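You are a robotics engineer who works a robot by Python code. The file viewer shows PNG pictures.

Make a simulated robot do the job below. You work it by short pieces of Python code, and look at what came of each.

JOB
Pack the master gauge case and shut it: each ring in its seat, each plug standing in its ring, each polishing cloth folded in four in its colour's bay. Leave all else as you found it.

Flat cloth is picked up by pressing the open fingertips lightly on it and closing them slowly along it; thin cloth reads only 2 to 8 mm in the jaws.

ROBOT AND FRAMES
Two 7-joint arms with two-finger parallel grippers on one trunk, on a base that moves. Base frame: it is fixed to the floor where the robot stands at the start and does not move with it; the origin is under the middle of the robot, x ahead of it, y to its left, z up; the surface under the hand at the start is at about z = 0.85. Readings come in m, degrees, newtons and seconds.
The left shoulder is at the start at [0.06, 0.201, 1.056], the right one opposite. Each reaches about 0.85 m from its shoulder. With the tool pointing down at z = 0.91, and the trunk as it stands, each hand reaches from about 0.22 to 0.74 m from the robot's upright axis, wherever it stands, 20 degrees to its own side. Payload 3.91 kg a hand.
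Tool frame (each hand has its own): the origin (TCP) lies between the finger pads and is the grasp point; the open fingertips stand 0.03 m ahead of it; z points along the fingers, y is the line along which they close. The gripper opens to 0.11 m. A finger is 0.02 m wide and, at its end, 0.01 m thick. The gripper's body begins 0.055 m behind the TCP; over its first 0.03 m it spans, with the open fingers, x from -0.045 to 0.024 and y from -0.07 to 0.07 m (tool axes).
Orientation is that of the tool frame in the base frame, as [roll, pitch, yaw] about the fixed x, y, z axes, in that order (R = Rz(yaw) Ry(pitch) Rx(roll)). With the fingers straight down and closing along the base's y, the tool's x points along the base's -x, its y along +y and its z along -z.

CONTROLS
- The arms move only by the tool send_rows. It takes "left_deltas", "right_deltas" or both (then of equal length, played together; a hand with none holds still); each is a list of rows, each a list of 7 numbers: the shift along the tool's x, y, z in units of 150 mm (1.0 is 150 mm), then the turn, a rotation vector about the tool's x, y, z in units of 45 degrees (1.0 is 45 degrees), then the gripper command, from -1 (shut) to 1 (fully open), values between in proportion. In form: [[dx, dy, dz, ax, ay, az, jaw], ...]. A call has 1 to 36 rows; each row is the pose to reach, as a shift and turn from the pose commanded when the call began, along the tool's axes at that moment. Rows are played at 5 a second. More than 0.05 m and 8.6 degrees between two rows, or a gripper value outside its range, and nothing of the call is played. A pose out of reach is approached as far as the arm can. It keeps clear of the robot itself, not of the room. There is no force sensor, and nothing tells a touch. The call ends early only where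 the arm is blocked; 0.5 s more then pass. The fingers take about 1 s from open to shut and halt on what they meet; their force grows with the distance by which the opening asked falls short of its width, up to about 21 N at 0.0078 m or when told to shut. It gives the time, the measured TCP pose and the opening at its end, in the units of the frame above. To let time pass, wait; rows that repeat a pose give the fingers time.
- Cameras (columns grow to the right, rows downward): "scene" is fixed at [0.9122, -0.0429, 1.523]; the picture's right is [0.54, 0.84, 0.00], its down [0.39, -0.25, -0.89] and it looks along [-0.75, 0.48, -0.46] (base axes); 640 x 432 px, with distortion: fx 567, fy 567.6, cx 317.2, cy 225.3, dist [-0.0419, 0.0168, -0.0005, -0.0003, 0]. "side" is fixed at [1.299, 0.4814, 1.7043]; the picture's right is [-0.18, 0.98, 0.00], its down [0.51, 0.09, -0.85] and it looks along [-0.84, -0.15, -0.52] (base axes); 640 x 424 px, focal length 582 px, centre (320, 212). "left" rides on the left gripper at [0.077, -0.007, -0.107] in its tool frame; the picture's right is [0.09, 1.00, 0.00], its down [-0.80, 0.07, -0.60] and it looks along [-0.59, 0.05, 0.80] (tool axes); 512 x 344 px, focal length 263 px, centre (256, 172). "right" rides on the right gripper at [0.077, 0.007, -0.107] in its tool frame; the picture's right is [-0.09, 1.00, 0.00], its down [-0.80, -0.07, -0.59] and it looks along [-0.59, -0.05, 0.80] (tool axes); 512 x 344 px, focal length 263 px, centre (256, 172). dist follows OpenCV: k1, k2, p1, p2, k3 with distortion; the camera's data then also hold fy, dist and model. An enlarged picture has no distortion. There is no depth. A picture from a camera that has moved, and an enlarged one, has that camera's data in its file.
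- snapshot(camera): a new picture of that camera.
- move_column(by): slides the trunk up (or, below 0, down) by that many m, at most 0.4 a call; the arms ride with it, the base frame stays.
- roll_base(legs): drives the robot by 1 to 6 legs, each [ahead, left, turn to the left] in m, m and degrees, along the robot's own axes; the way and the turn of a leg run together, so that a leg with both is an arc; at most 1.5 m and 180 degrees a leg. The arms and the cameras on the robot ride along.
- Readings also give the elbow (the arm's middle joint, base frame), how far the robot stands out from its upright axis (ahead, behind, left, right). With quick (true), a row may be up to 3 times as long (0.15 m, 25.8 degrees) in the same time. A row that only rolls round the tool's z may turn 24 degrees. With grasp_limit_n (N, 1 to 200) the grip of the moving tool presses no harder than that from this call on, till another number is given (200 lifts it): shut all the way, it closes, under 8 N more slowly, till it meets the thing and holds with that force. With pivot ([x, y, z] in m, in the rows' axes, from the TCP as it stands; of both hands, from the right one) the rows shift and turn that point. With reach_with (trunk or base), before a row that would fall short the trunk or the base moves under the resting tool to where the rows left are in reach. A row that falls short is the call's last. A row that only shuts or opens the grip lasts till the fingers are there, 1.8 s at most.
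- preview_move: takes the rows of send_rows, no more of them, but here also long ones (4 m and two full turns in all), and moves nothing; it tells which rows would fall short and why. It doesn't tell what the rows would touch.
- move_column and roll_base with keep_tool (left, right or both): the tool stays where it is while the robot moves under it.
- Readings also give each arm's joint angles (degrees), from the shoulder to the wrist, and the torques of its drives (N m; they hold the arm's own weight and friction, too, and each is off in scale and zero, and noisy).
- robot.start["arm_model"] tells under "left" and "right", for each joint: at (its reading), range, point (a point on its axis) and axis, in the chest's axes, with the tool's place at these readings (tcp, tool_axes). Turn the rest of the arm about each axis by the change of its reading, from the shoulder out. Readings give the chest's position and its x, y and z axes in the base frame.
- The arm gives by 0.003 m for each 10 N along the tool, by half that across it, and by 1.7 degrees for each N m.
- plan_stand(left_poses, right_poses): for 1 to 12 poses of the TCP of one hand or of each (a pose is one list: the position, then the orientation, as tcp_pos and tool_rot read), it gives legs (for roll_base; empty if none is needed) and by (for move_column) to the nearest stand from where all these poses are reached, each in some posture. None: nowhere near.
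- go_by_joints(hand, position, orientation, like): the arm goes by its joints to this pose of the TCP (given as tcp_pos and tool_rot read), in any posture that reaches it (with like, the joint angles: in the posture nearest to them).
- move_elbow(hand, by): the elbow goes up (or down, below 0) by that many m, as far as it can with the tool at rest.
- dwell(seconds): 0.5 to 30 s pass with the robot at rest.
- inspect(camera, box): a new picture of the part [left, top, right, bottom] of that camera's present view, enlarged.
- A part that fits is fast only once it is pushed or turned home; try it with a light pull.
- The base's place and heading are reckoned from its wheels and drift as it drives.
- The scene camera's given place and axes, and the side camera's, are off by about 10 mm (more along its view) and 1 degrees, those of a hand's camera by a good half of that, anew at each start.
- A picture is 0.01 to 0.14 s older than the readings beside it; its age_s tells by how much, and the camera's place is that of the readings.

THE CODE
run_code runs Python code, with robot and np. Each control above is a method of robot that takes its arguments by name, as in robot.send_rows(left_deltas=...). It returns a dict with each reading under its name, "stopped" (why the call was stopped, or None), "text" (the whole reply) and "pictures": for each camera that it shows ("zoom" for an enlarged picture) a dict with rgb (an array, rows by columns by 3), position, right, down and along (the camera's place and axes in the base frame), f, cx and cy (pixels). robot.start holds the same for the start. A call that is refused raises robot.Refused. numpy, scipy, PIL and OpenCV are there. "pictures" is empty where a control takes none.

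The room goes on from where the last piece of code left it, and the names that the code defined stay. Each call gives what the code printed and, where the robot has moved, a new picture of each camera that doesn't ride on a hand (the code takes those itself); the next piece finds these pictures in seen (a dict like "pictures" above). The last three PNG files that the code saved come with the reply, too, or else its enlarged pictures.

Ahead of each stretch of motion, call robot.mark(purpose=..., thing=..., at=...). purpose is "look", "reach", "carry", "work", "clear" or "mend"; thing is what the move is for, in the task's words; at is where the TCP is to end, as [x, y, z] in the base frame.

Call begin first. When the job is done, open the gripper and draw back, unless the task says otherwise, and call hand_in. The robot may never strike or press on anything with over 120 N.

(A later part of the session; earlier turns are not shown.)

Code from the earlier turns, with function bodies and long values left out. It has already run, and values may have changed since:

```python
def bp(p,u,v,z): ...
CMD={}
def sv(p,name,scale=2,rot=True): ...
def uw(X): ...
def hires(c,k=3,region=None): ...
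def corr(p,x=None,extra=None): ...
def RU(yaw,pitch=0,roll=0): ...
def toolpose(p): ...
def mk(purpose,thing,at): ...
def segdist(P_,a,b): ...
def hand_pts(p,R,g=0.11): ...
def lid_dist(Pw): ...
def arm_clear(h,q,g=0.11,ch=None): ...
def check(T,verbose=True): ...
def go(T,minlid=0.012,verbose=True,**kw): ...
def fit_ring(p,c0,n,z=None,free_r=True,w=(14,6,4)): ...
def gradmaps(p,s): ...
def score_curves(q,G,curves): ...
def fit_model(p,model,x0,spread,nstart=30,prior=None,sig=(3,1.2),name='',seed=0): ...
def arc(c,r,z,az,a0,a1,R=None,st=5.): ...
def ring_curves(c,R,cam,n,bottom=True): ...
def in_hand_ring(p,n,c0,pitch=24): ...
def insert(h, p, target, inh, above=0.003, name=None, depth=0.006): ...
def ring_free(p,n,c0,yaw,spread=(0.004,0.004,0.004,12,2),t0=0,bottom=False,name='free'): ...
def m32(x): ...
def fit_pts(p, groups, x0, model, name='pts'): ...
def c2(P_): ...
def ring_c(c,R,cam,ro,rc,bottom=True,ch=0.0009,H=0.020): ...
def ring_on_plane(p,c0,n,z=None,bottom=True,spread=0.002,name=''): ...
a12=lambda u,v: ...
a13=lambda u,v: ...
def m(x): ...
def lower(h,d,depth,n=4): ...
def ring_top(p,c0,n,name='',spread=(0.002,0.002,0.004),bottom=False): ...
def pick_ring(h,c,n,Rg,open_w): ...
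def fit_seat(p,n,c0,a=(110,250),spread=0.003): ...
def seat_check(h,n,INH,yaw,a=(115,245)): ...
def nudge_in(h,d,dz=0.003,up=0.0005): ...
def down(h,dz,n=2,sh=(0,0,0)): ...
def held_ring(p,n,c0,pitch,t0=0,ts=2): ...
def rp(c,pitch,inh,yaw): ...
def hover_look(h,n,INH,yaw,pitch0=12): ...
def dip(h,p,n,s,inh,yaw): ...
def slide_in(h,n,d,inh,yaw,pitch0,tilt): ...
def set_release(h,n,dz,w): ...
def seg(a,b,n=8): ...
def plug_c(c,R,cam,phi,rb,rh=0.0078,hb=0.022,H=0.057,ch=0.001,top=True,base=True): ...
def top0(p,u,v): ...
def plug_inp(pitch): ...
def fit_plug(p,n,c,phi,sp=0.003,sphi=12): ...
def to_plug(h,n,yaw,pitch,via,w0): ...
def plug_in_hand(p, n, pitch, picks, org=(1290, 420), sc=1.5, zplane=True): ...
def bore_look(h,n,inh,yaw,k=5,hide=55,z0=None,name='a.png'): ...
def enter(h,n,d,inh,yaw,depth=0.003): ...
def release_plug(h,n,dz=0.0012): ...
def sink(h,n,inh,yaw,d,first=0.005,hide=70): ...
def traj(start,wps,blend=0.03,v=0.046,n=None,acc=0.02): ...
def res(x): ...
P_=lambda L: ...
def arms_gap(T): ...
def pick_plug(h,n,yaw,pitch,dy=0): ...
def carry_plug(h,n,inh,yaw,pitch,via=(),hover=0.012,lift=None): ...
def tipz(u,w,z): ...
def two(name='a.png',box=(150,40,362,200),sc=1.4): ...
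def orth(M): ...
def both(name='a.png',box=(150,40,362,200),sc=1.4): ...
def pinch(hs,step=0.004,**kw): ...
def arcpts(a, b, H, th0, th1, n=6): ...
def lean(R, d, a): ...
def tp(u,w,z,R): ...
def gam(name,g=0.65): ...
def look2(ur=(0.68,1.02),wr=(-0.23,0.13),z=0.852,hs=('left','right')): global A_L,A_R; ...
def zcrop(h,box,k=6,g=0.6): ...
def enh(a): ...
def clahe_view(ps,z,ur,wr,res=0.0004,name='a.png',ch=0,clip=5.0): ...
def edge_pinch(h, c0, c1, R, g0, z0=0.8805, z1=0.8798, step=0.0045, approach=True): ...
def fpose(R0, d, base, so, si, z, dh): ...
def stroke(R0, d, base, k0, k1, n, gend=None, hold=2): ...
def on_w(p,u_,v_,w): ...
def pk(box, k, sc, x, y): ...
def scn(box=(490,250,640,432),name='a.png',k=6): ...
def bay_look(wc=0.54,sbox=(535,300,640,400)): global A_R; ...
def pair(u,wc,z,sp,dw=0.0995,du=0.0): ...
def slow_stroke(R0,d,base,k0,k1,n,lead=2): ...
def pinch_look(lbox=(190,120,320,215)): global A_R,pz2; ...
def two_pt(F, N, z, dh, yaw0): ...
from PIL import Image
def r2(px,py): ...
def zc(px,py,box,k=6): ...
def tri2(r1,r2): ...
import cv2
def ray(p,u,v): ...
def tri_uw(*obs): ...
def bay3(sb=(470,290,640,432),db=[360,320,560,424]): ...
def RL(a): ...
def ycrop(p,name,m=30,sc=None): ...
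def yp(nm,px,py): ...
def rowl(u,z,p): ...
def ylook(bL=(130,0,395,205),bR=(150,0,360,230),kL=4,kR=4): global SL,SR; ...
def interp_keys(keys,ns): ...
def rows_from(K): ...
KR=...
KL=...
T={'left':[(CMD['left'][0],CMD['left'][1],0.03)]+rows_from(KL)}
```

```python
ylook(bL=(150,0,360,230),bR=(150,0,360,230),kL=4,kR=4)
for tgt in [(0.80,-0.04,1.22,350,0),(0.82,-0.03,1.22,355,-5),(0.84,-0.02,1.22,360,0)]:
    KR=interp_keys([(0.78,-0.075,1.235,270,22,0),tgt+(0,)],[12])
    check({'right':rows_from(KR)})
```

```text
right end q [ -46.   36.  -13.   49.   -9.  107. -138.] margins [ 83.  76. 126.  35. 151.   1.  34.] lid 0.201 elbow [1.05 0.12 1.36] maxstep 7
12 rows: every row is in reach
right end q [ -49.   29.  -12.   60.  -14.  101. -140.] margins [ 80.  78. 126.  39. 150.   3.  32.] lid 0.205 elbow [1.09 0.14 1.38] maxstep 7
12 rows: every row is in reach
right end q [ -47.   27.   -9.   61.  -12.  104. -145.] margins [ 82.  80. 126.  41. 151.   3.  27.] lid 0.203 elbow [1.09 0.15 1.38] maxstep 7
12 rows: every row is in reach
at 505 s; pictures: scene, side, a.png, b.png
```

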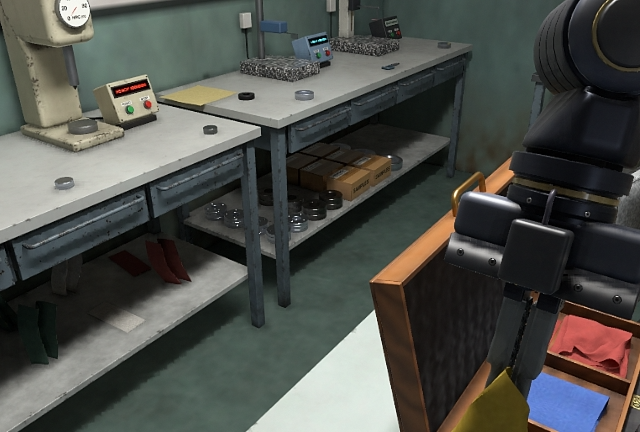

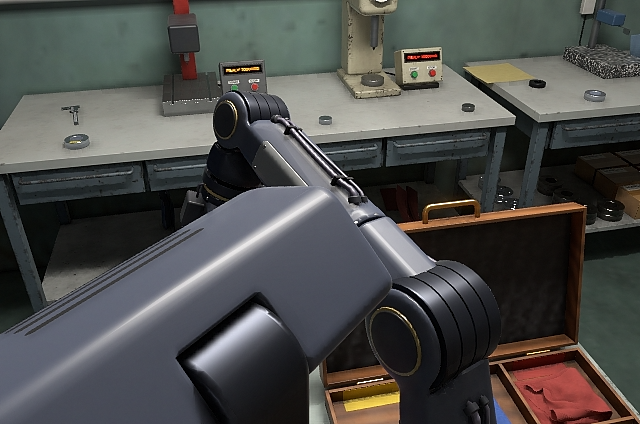

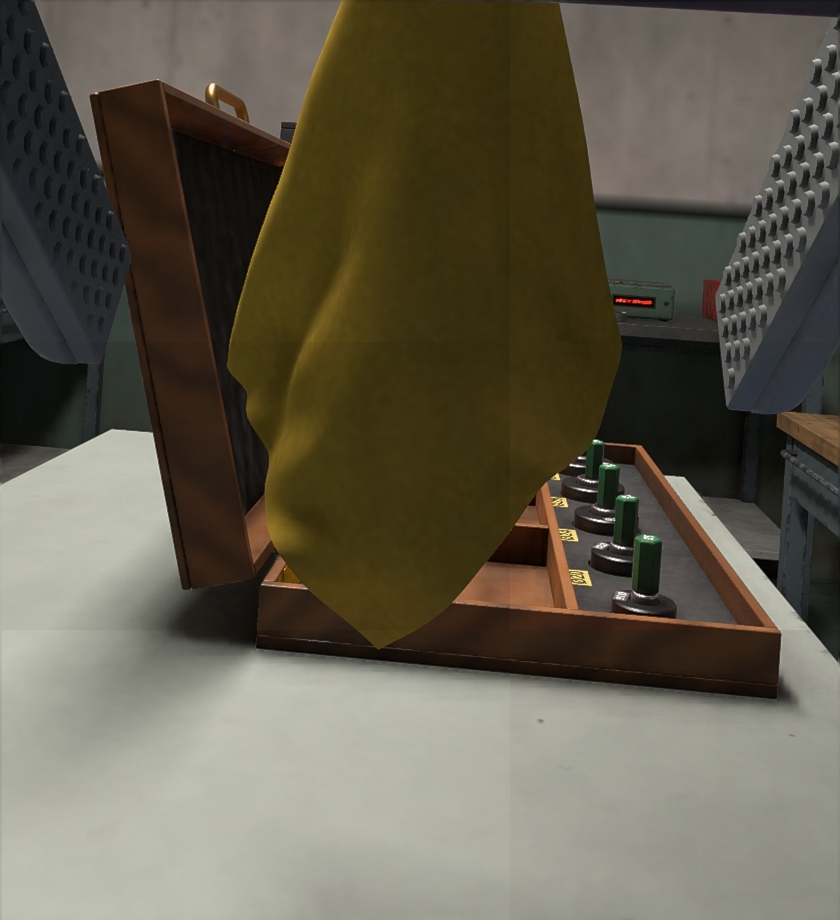

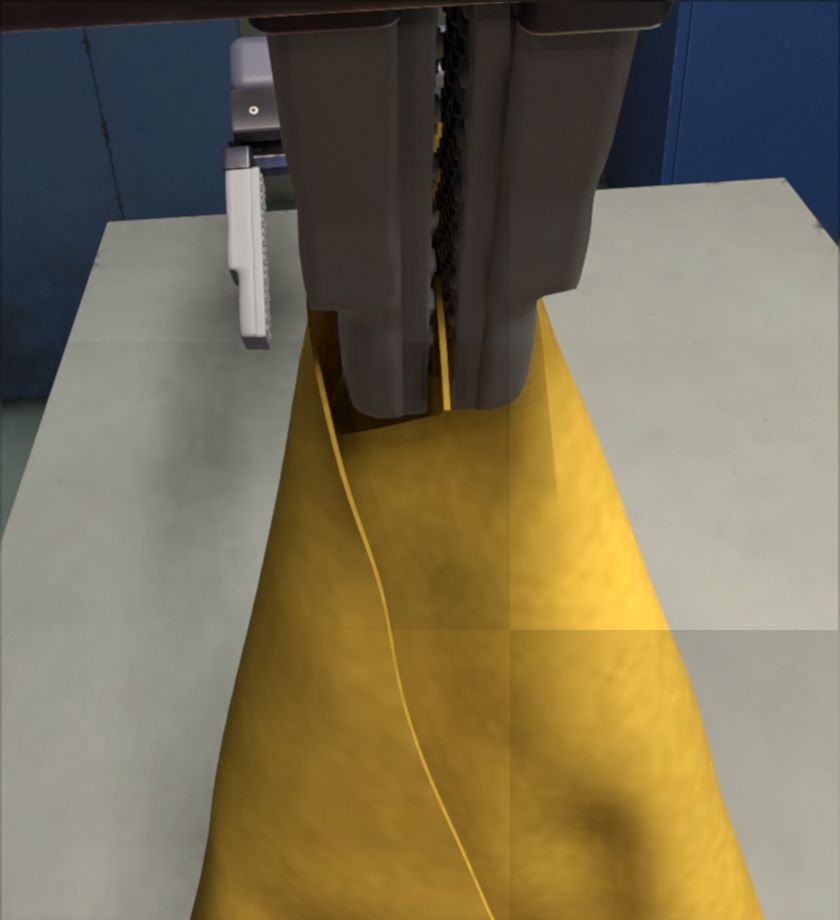

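```python
for tgt in [(0.78,-0.05,1.25,345,-50),(0.78,-0.05,1.25,330,-45),(0.78,-0.05,1.25,355,-60)]:
    KR=interp_keys([(0.78,-0.075,1.235,270,22,0),(0.79,-0.05,1.235,315,-5,0),tgt+(0,)],[9,9])
    T={'right':rows_from(KR)}
    check(T); print(arms_gap(T))
```

```text
right end q [ -75.   23.  -25.   83.  -50.   72. -108.] margins [ 54.  77. 122.  35. 114.   2.  57.] lid 0.209 elbow [1.16 0.14 1.39] maxstep 6
18 rows: every row is in reach
0.21919432830670585
right end q [ -73.   32.  -27.   70.  -43.   85. -104.] margins [ 56.  76. 120.  35. 121.   2.  61.] lid 0.208 elbow [1.14 0.09 1.38] maxstep 6
18 rows: every row is in reach
0.2127042796088846
right end q [ -78.   16.  -26.   96.  -63.   59. -103.] margins [ 51.  77. 121.  36. 101.   2.  56.] lid 0.208 elbow [1.17 0.18 1.39] maxstep 10
18 rows: every row is in reach
0.22281833967686518
at 505 s; pictures: scene, side
```

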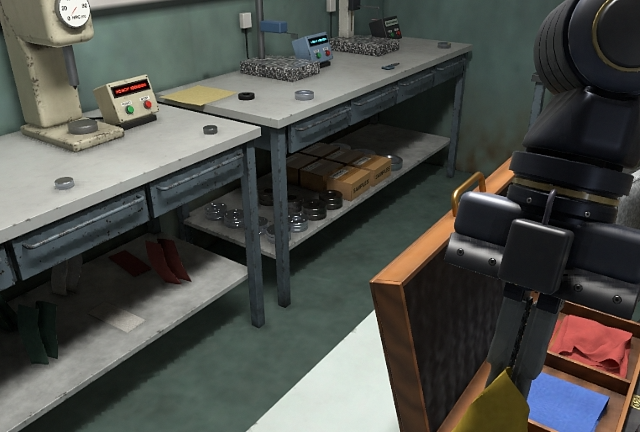

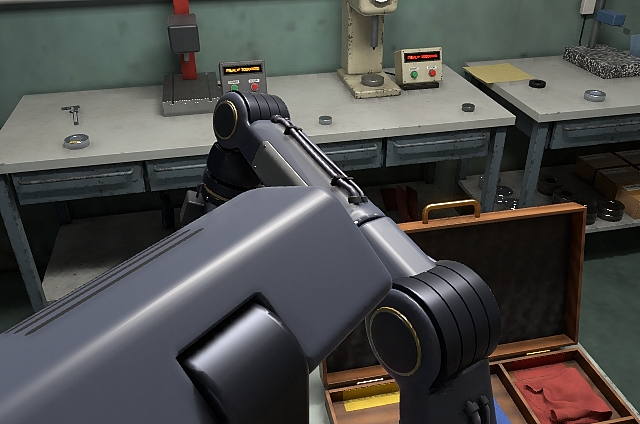

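```python
KR=interp_keys([(0.78,-0.075,1.235,270,22,0),(0.80,-0.05,1.205,312,-5,0),(0.78,-0.05,1.25,345,-50,0)],[8,8])
T={'right':rows_from(KR)}
mk('carry','yellow polishing cloth',T['right'][-1][0])
go(T)
import time
for _ in range(3): robot.snapshot(camera='left'); time.sleep(0.9)
ylook(bL=(150,0,360,230),bR=(130,0,380,230),kL=4,kR=4)
```

```text
right end q [ -73.   23.  -22.   83.  -51.   72. -108.] margins [ 56.  81. 125.  47. 113.  10.  62.] lid 0.201 elbow [1.15 0.14 1.39] maxstep 7
16 rows: every row is in reach
t=509.0 stopped=None
 right pos [0.7664, 0.2484, 1.2687] rot [180.0, -50.3, -173.0] gap 0.0018 err_mm [ 1.7 -0.2 -0.6] 0.3deg q [-72.9, 22.6, -21.8, 82.9, -51.3, 72.7, -107.6]
at 513 s; pictures: scene, side, a.png, b.png
```

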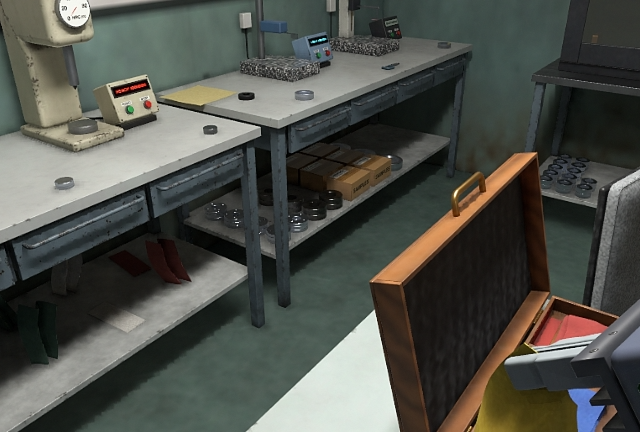

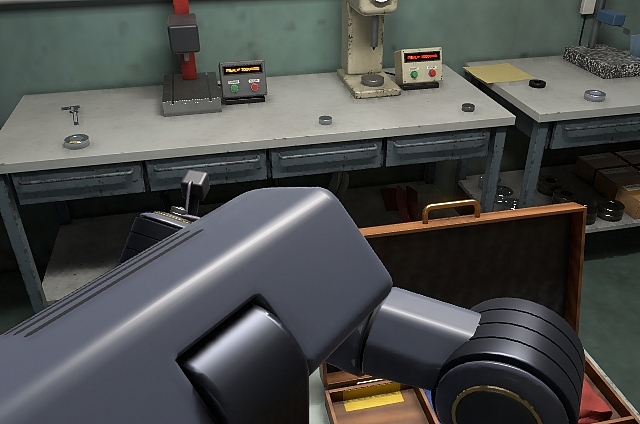

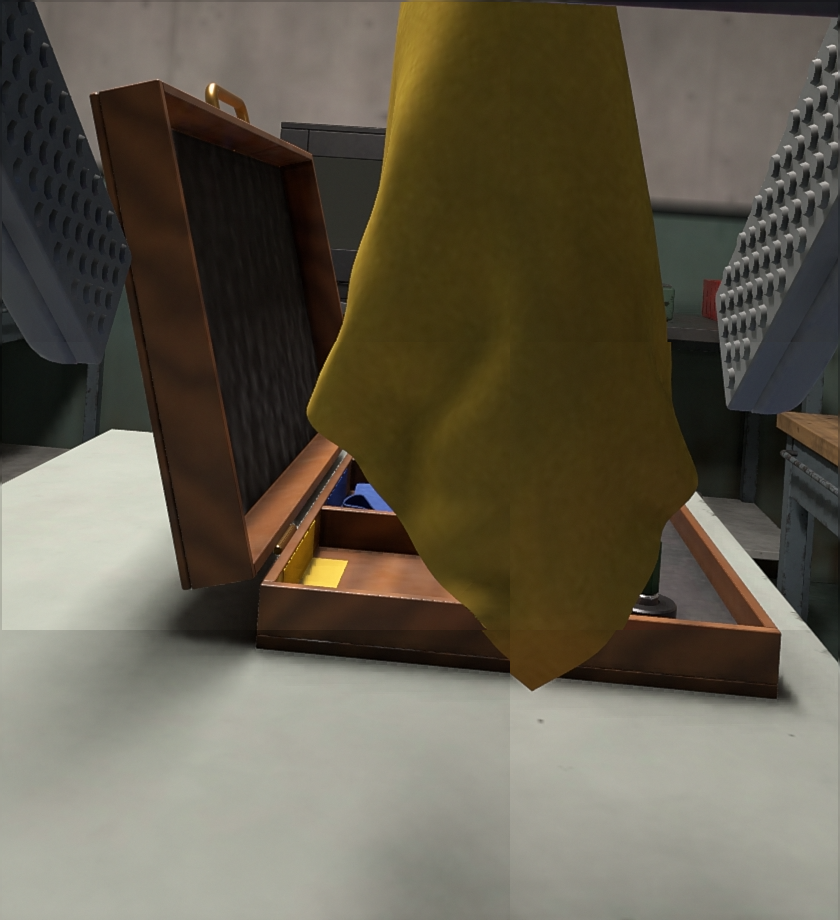

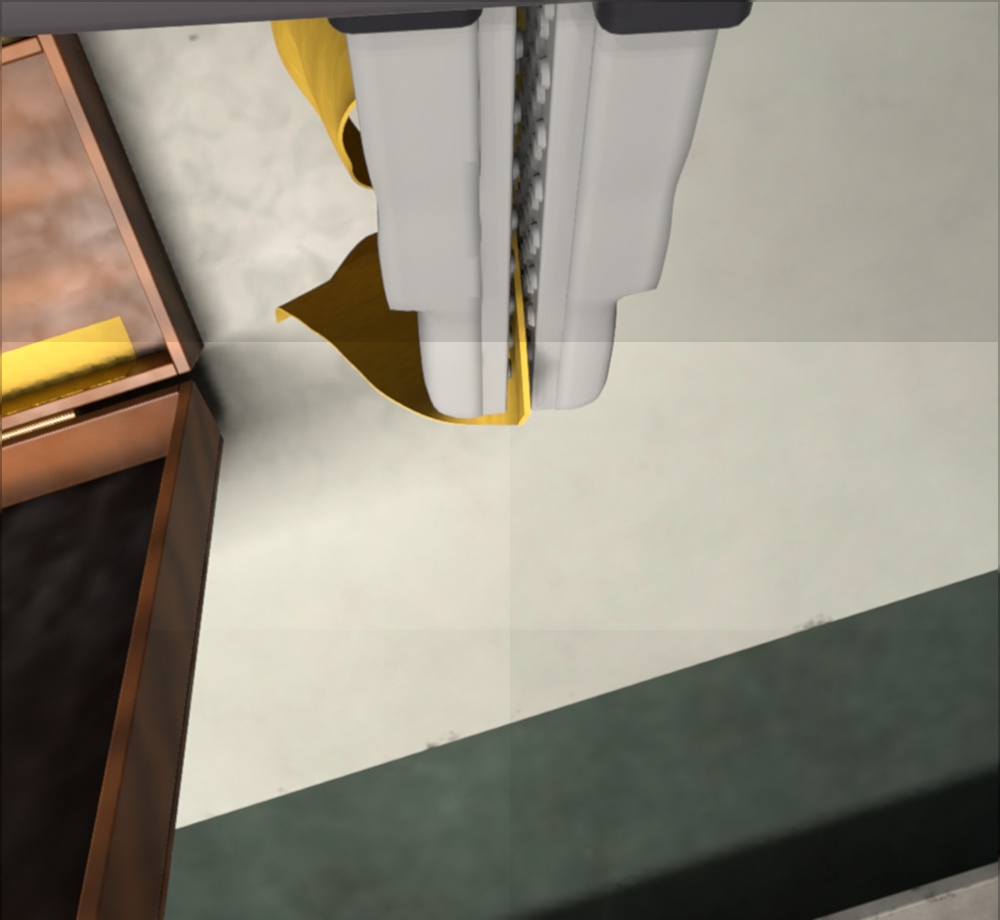

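```python
keys=[(0.78,-0.05,1.25,345,-50,0),(0.90,-0.04,1.205,295,-38,0),(0.84,-0.04,1.11,275,-38,0),(0.75,-0.035,1.02,270,-35,0),(0.69,-0.03,0.975,270,-28,0)]
KR=interp_keys(keys,[8,5,5,4])
T={'right':rows_from(KR)}
check(T); print(arms_gap(T))
```

```text
right end q [-44.  68. -28.  47. -16.  91. -61.] margins [ 49.  50. 116.  45. 115.   7.  70.] lid 0.122 elbow [ 0.96 -0.    1.25] maxstep 7
22 rows: every row is in reach
0.11745675643132089
at 513 s; pictures: scene, side
```

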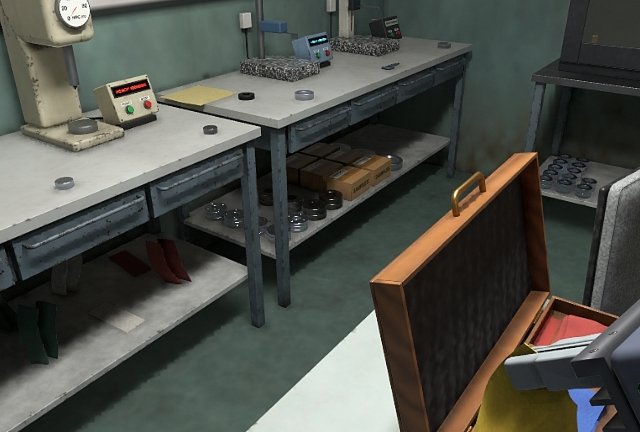

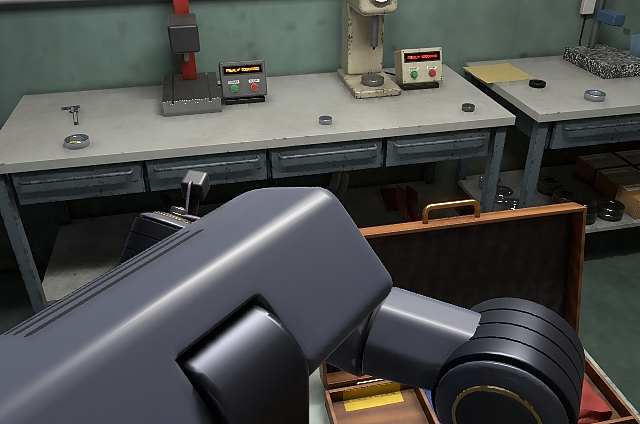

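```python
mk('carry','yellow polishing cloth',T['right'][-1][0])
KR=interp_keys(keys[:3],[8,6])
go({'right':rows_from(KR)},verbose=False)
time.sleep(1.0)
ylook(bL=(110,0,360,230),bR=(60,0,440,230),kL=4,kR=3)
```

```text
t=516.5 stopped=None
 right pos [0.8033, 0.262, 1.1325] rot [179.9, -38.1, 117.4] gap 0.0018 err_mm [ 1.1  0.9 -1.1] 0.4deg q [-68.1, 48.5, -31.6, 70.2, -22.7, 102.0, -56.9]
at 519 s; pictures: scene, side, a.png, b.png
```

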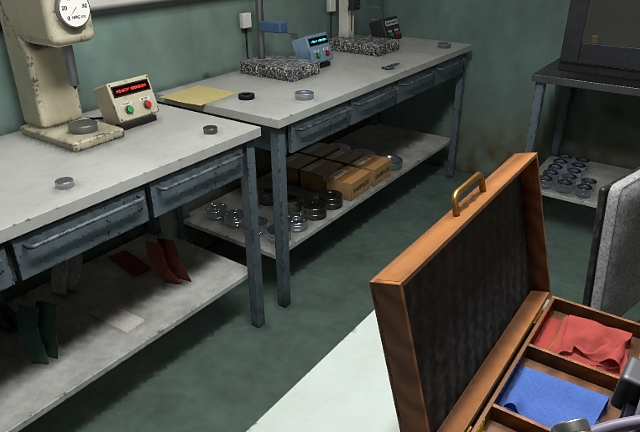

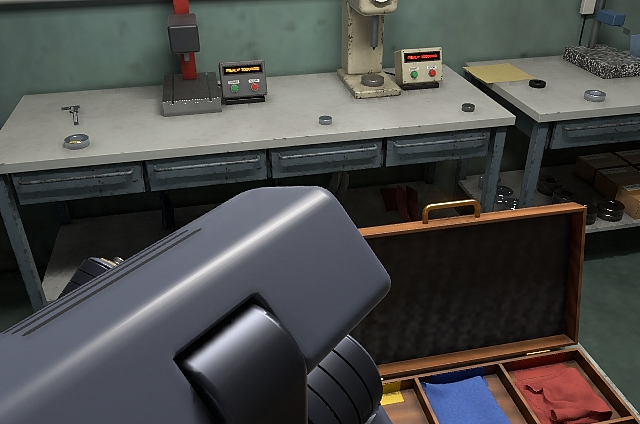

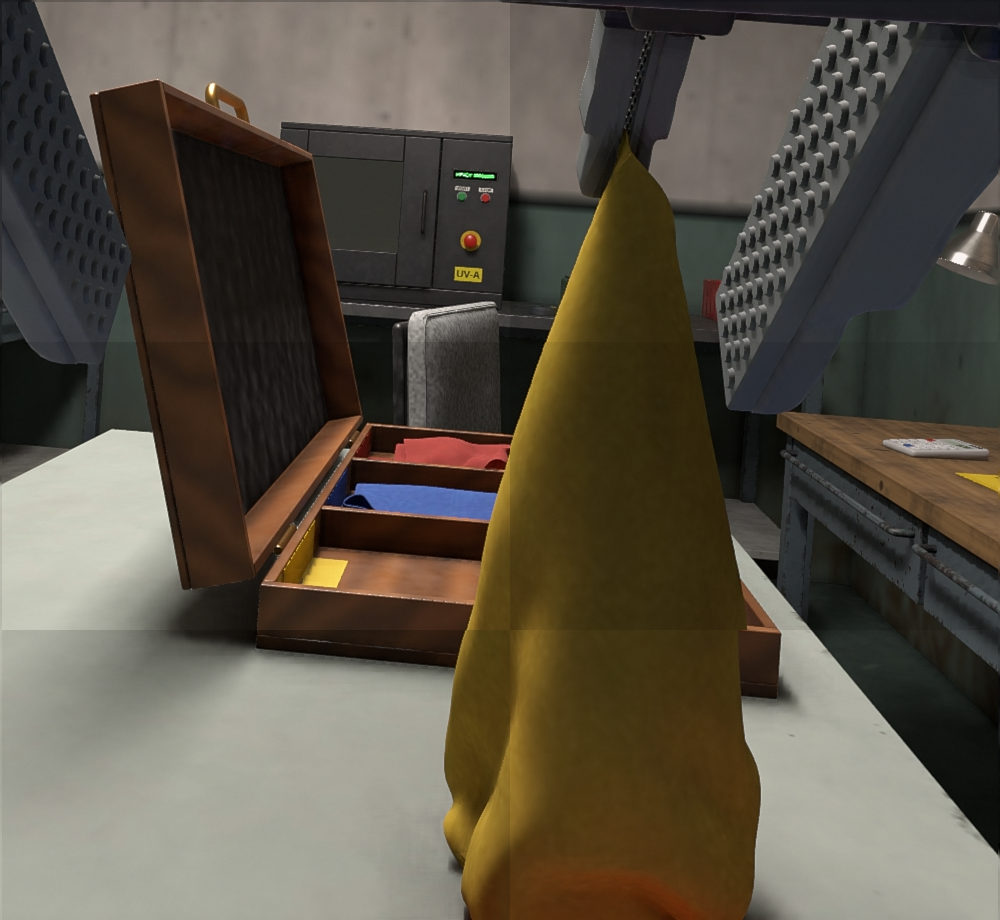

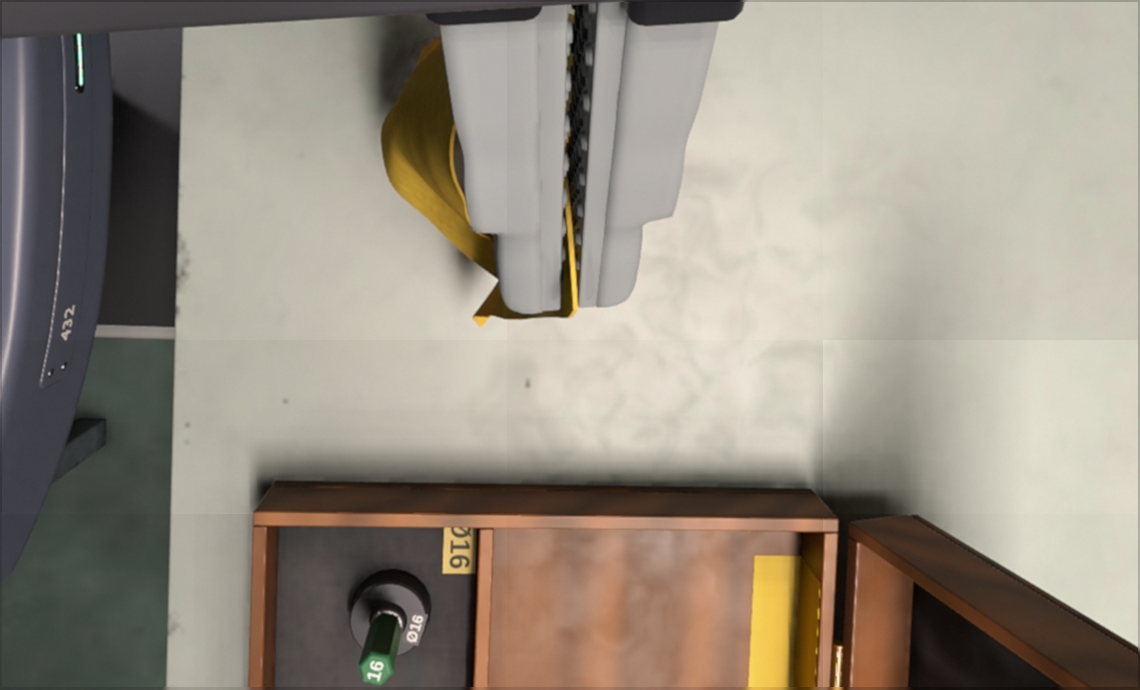

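```python
KR=interp_keys([keys[2],(0.75,-0.03,1.02,270,-33,0),(0.675,-0.02,0.965,270,-20,0)],[5,5])
KL=interp_keys([(0.78,-0.30,1.07,90,54,0.09),(0.85,-0.27,1.02,110,25,0.07)],[10])
T={'right':rows_from(KR),'left':rows_from(KL)}
print(arms_gap(T)); go(T)
ylook(bL=(80,0,432,230),bR=(60,0,440,230),kL=3,kR=3)
```

```text
0.11565523790199428
right end q [-40.  65. -27.  50. -12.  85. -64.] margins [ 64.  53. 115.  48. 142.  15. 108.] lid 0.085 elbow [0.95 0.02 1.26] maxstep 3
left end q [ 24.   3.  14. 112.   5.  57. -82.] margins [ 94.  87. 133.  40. 139.  31.  59.] lid 0.423 elbow [ 1.16 -0.37  1.37] maxstep 6
10 rows: every row is in reach
t=522.1 stopped=None
 right pos [0.6378, 0.2237, 0.9936] rot [-180.0, -20.2, 111.8] gap 0.0018 err_mm [ 0.6 -1.1  0.4] 0.3deg q [-40.0, 65.0, -25.1, 49.8, -13.4, 85.7, -63.0]
 left pos [0.8983, 0.0586, 1.0469] rot [179.9, 24.8, -47.8] gap 0.0697 err_mm [ 0.6 -0.1 -0.3] 0.3deg q [24.0, 2.5, 14.5, 112.1, 4.8, 57.1, -81.9]
at 522 s; pictures: scene, side, a.png, b.png
```

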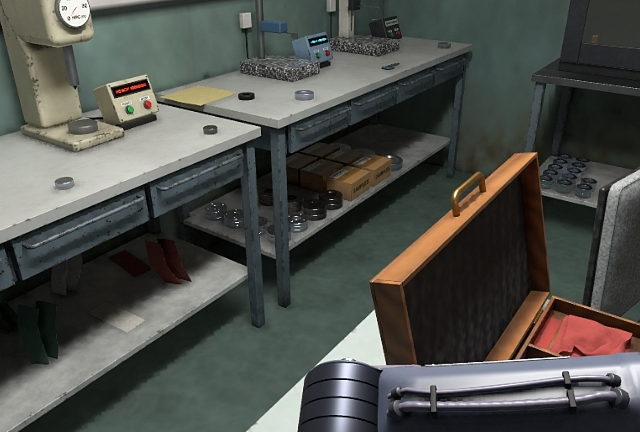

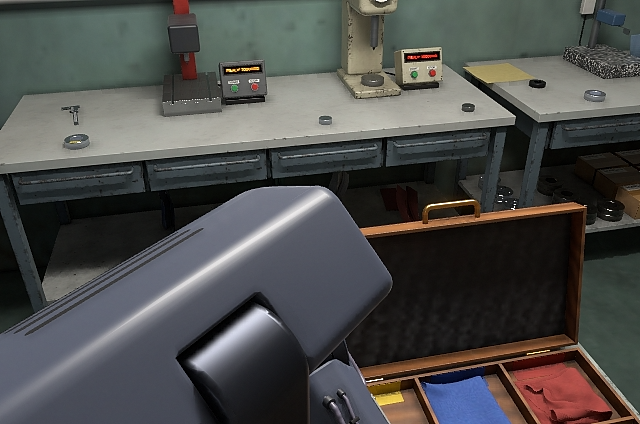

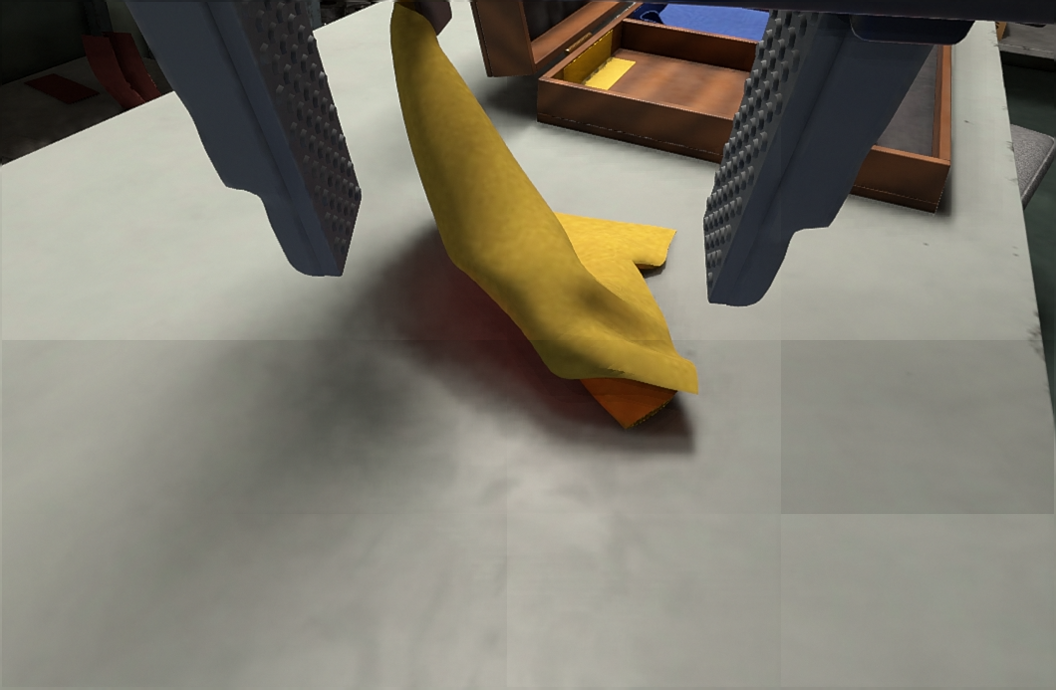

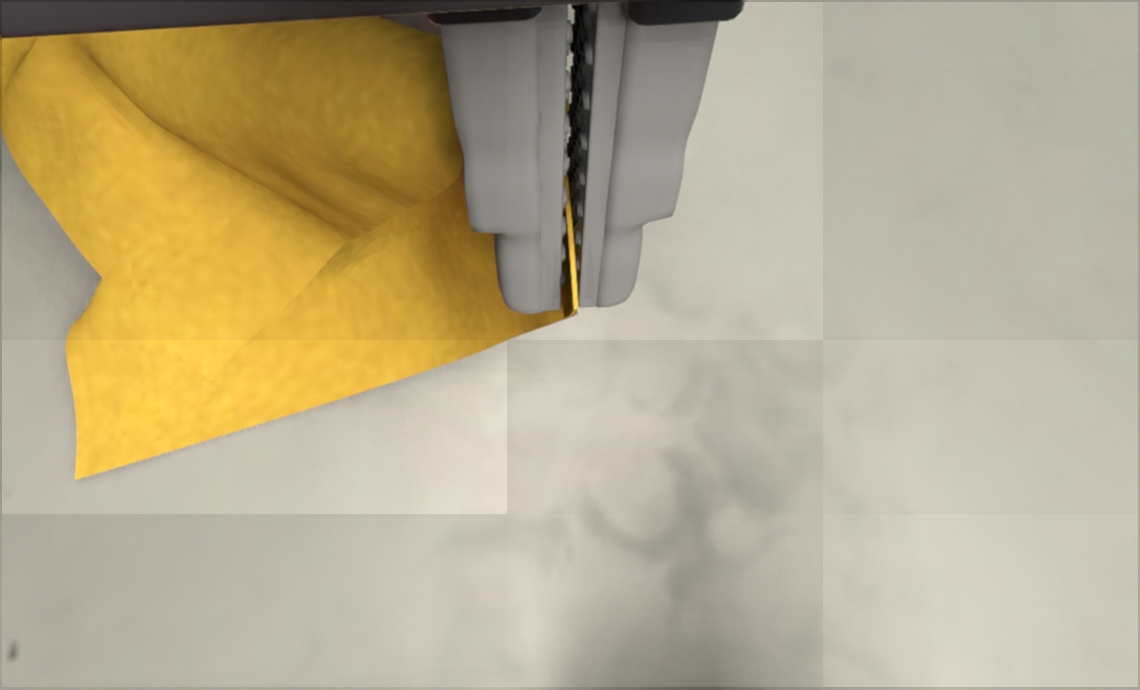

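```python
bL=(180,65,320,235)
pl,al=zcrop('left',bL,6,0.7); Image.fromarray(al).save('a.png')
pr=hires('right',2); sv(pr,'b.png',1)
q=corr(SL)
for nm,(px,py) in dict(tip=(697,392),low=(628,430),eb=(676,230),lobe=(557,377),knee=(455,262)).items():
    u_,v_=zc(px,py,(80,0,432,230),3)
    print(nm,[np.round(uw(bp(q,u_,v_,z)),3).tolist() for z in (0.851,0.87,0.89)])
print(np.round(uw(bp(corr(SR),*zc(76,479,(60,0,440,230),3),0.851)),4))
```

```text
tip [[0.868, -0.111, 0.851], [0.871, -0.132, 0.87], [0.873, -0.154, 0.89]]
low [[0.847, -0.147, 0.851], [0.851, -0.165, 0.87], [0.855, -0.184, 0.89]]
eb [[0.822, 0.019, 0.851], [0.828, -0.011, 0.87], [0.834, -0.043, 0.89]]
lobe [[0.807, -0.131, 0.851], [0.814, -0.15, 0.87], [0.821, -0.171, 0.89]]
knee [[0.72, -0.072, 0.851], [0.733, -0.096, 0.87], [0.747, -0.121, 0.89]]
[0.8241 0.0148 0.851 ]
at 522 s; pictures: a.png, b.png
```

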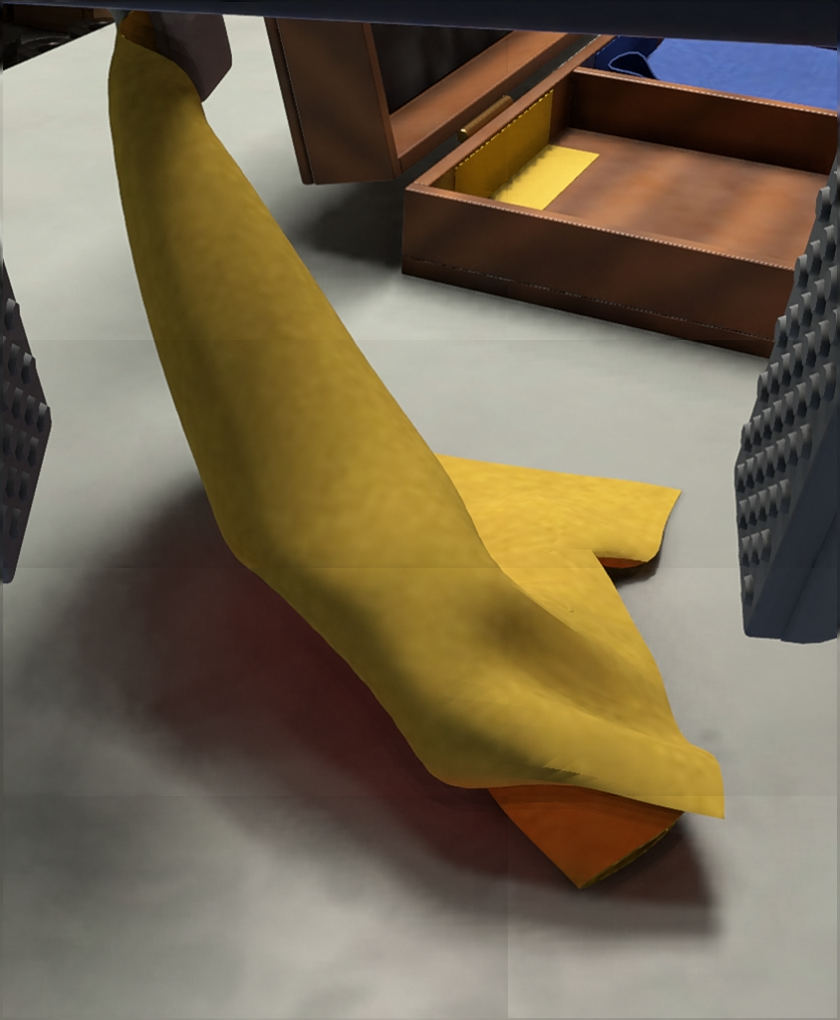

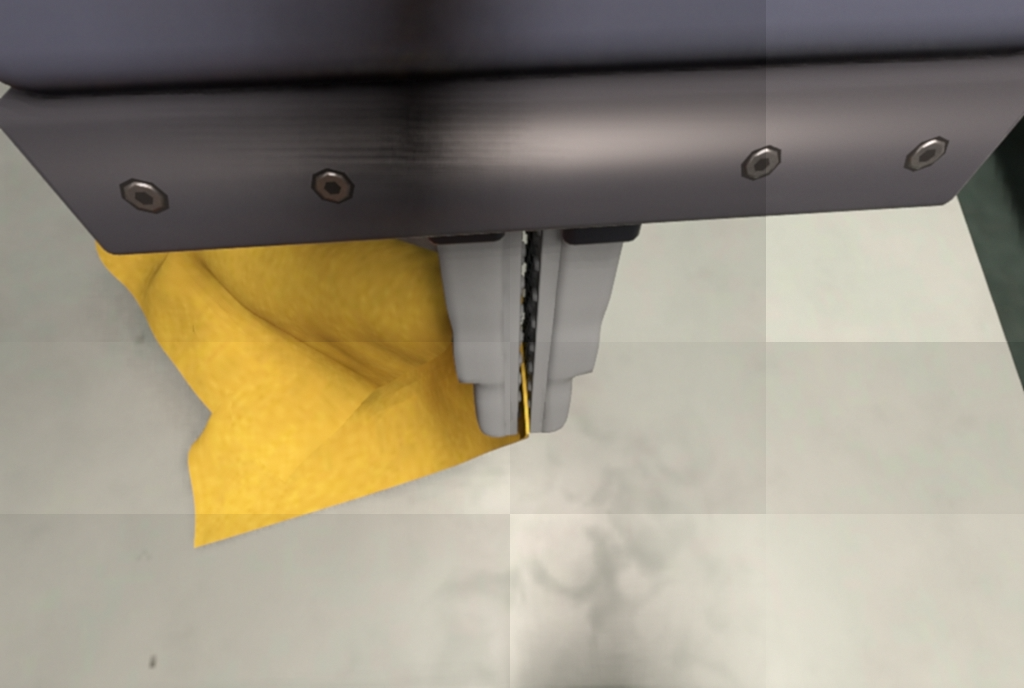

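```python
bR=(240,55,480,235)
pr,ar=zcrop('right',bR,5,1.0)
g=cv2.createCLAHE(5.0,(3,3)).apply(np.ascontiguousarray(ar[...,1]))
Image.fromarray(ar).save('b.png'); Image.fromarray(g).save('c.png')
g=cv2.createCLAHE(5.0,(3,3)).apply(np.ascontiguousarray(al[...,0])); Image.fromarray(g).save('a.png')
```

```text
at 522 s; pictures: b.png, c.png, a.png
```

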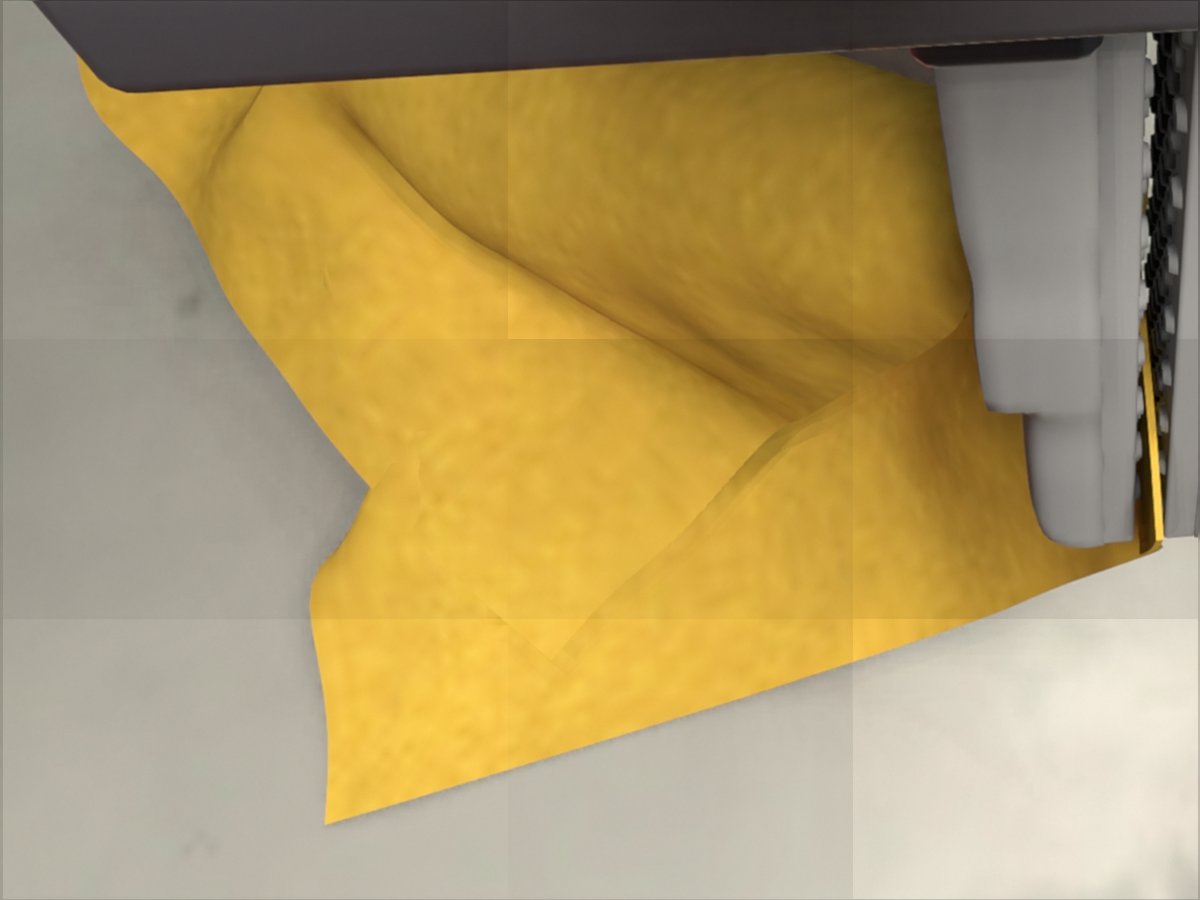

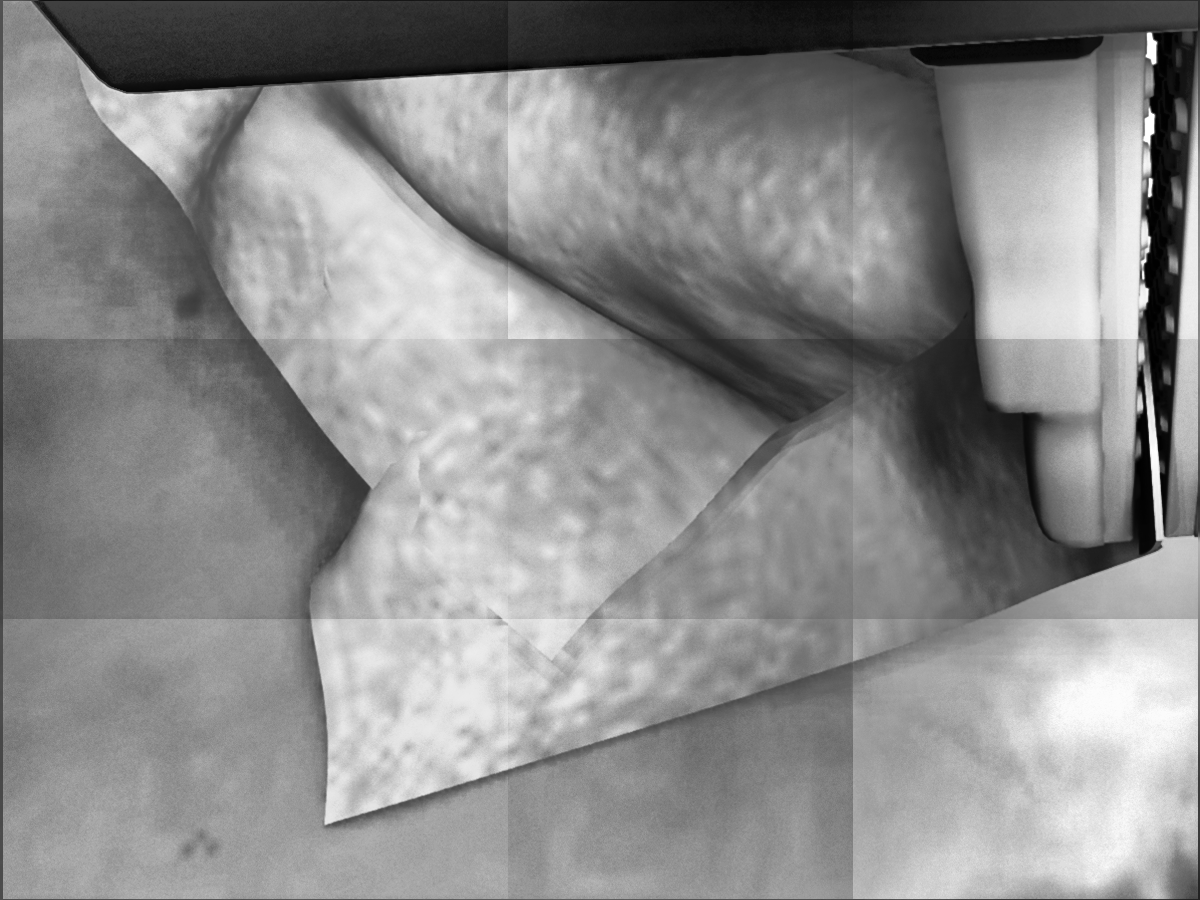

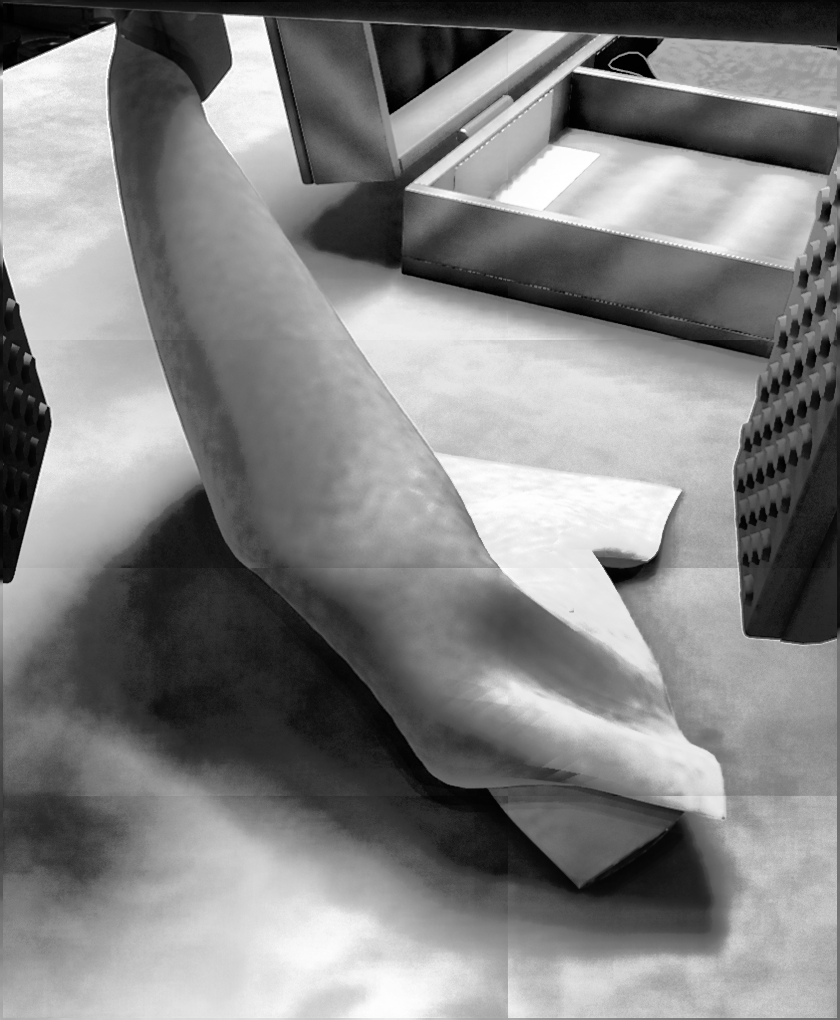

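```python
q=corr(SR)
for nm,(px,py),z in (('C',(553,658),0.853),('Ef1',(690,528),0.855),('Ef2',(780,430),0.865),('low1',(490,605),0.853),('low2',(372,490),0.858),('Eb',(326,824),0.851),('lobe',(312,595),0.858),('val',(560,290),0.855)):
    print(nm,np.round(uw(bp(q,*zc(px,py,bR,5),z)),4))
R180=RU(180)
KR=interp_keys([(0.675,-0.02,0.965,270,-20,0),(0.645,-0.015,0.93,270,3,0)],[6])
KL=interp_keys([(0.85,-0.27,1.02,110,25,0.07),(0.82,-0.14,0.95,150,8,0.05),(0.785,-0.05,0.895,180,0,0.045)],[7,6])
T={'left':rows_from(KL),'right':rows_from(KR)+[rows_from(KR)[-1]]*7}
print(arms_gap(T)); check(T)
```

```text
C [ 0.7831 -0.0113  0.853 ]
Ef1 [ 0.7568 -0.0337  0.855 ]
Ef2 [ 0.737  -0.0496  0.865 ]
low1 [ 0.7954 -0.0223  0.853 ]
low2 [ 0.8167 -0.0457  0.858 ]
Eb [0.8242 0.0149 0.851 ]
lobe [ 0.8264 -0.0265  0.858 ]
val [ 0.7834 -0.0848  0.855 ]
0.0030386153981932368
left end q [-21.  46.   8.  92. -29.  55.  48.] margins [108.  72. 127.  35. 131.  60. 104.] lid 0.131 elbow [ 0.96 -0.24  1.31] maxstep 16
right end q [-27.  61. -16.  54.  -2.  72. -72.] margins [ 91.  54. 123.  49. 152.  32. 100.] lid 0.016 elbow [0.93 0.09 1.26] maxstep 2
13 rows: every row is in reach
at 522 s; pictures: scene, side
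```

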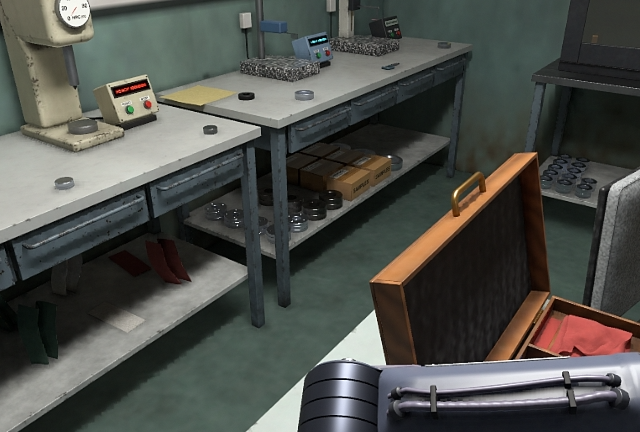

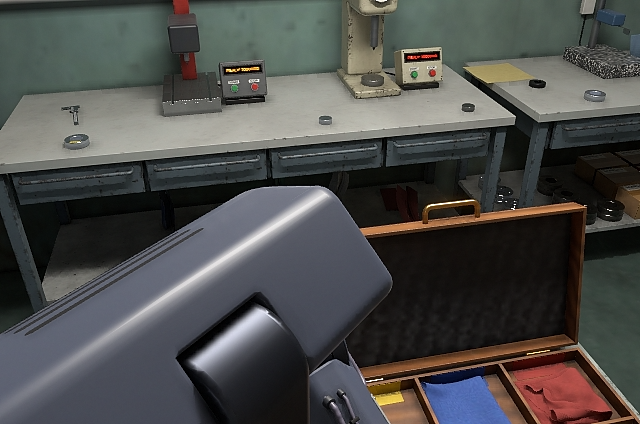

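```python
for rt in [(0.645,-0.015,0.93,270,0),(0.635,-0.02,0.91,270,0),(0.64,-0.01,0.92,320,0),(0.64,0.0,0.92,330,10),(0.64,0.01,0.92,345,0),(0.64,0.02,0.92,340,-5)]:
    KR=interp_keys([(0.675,-0.02,0.965,270,-20,0),rt+(0,)],[10])
    for lp in (0,):
        KL=interp_keys([(0.85,-0.27,1.02,110,25,0.07),(0.82,-0.14,0.95,150,8,0.05),(0.785,-0.05,0.895,180,lp,0.045),(0.783,-0.049,0.851,180,lp,0.045)],[7,6,2])
        T={'left':rows_from(KL),'right':rows_from(KR)+[rows_from(KR)[-1]]*5}
        Tend={'left':T['left'][:13]+[T['left'][-1]],'right':T['right'][:14]}
        print(rt,lp,round(arms_gap(T),3))
```

```text
(0.645, -0.015, 0.93, 270, 0) 0 -0.006
(0.635, -0.02, 0.91, 270, 0) 0 -0.017
(0.64, -0.01, 0.92, 320, 0) 0 0.0
(0.64, 0.0, 0.92, 330, 10) 0 0.025
(0.64, 0.01, 0.92, 345, 0) 0 0.015
(0.64, 0.02, 0.92, 340, -5) 0 0.011
at 522 s; pictures: none, as the robot has not moved
```

```python
rt=(0.648,-0.003,0.935,330,10)
KR=interp_keys([(0.675,-0.02,0.965,270,-20,0),rt+(0,)],[11])
KL=interp_keys([(0.85,-0.27,1.02,110,25,0.07),(0.83,-0.16,0.97,145,10,0.05),(0.792,-0.05,0.90,180,0,0.045)],[7,7])
T={'left':rows_from(KL),'right':rows_from(KR)+[rows_from(KR)[-1]]*3}
print(arms_gap(T)); check(T)
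T2={'left':T['left']+rows_from([(0.783,-0.049,0.875,180,0,0.045),(0.783,-0.049,0.851,180,0,0.045)]),'right':T['right']+[T['right'][-1]]*2}
print(arms_gap(T2)); check(T2)
```

```text
0.02709007512440461
left end q [-21.  45.  10.  94. -30.  56.  50.] margins [108.  73. 127.  35. 131.  59. 101.] lid 0.137 elbow [ 0.96 -0.25  1.31] maxstep 14
right end q [ -18.   64.   -3.   43.   -9.   86. -131.] margins [ 90.  54. 123.  41. 150.  29.  41.] lid 0.022 elbow [0.9  0.12 1.23] maxstep 7
14 rows: every row is in reach
0.026663886607445546
left end q [-19.  51.   8.  93. -33.  50.  51.] margins [108.  67. 127.  35. 131.  59. 101.] lid 0.122 elbow [ 0.93 -0.23  1.29] maxstep 14
right end q [ -18.   64.   -3.   43.   -9.   86. -131.] margins [ 90.  54. 123.  41. 150.  29.  41.] lid 0.022 elbow [0.9  0.12 1.23] maxstep 7
16 rows: every row is in reach
at 522 s; pictures: scene, side
```

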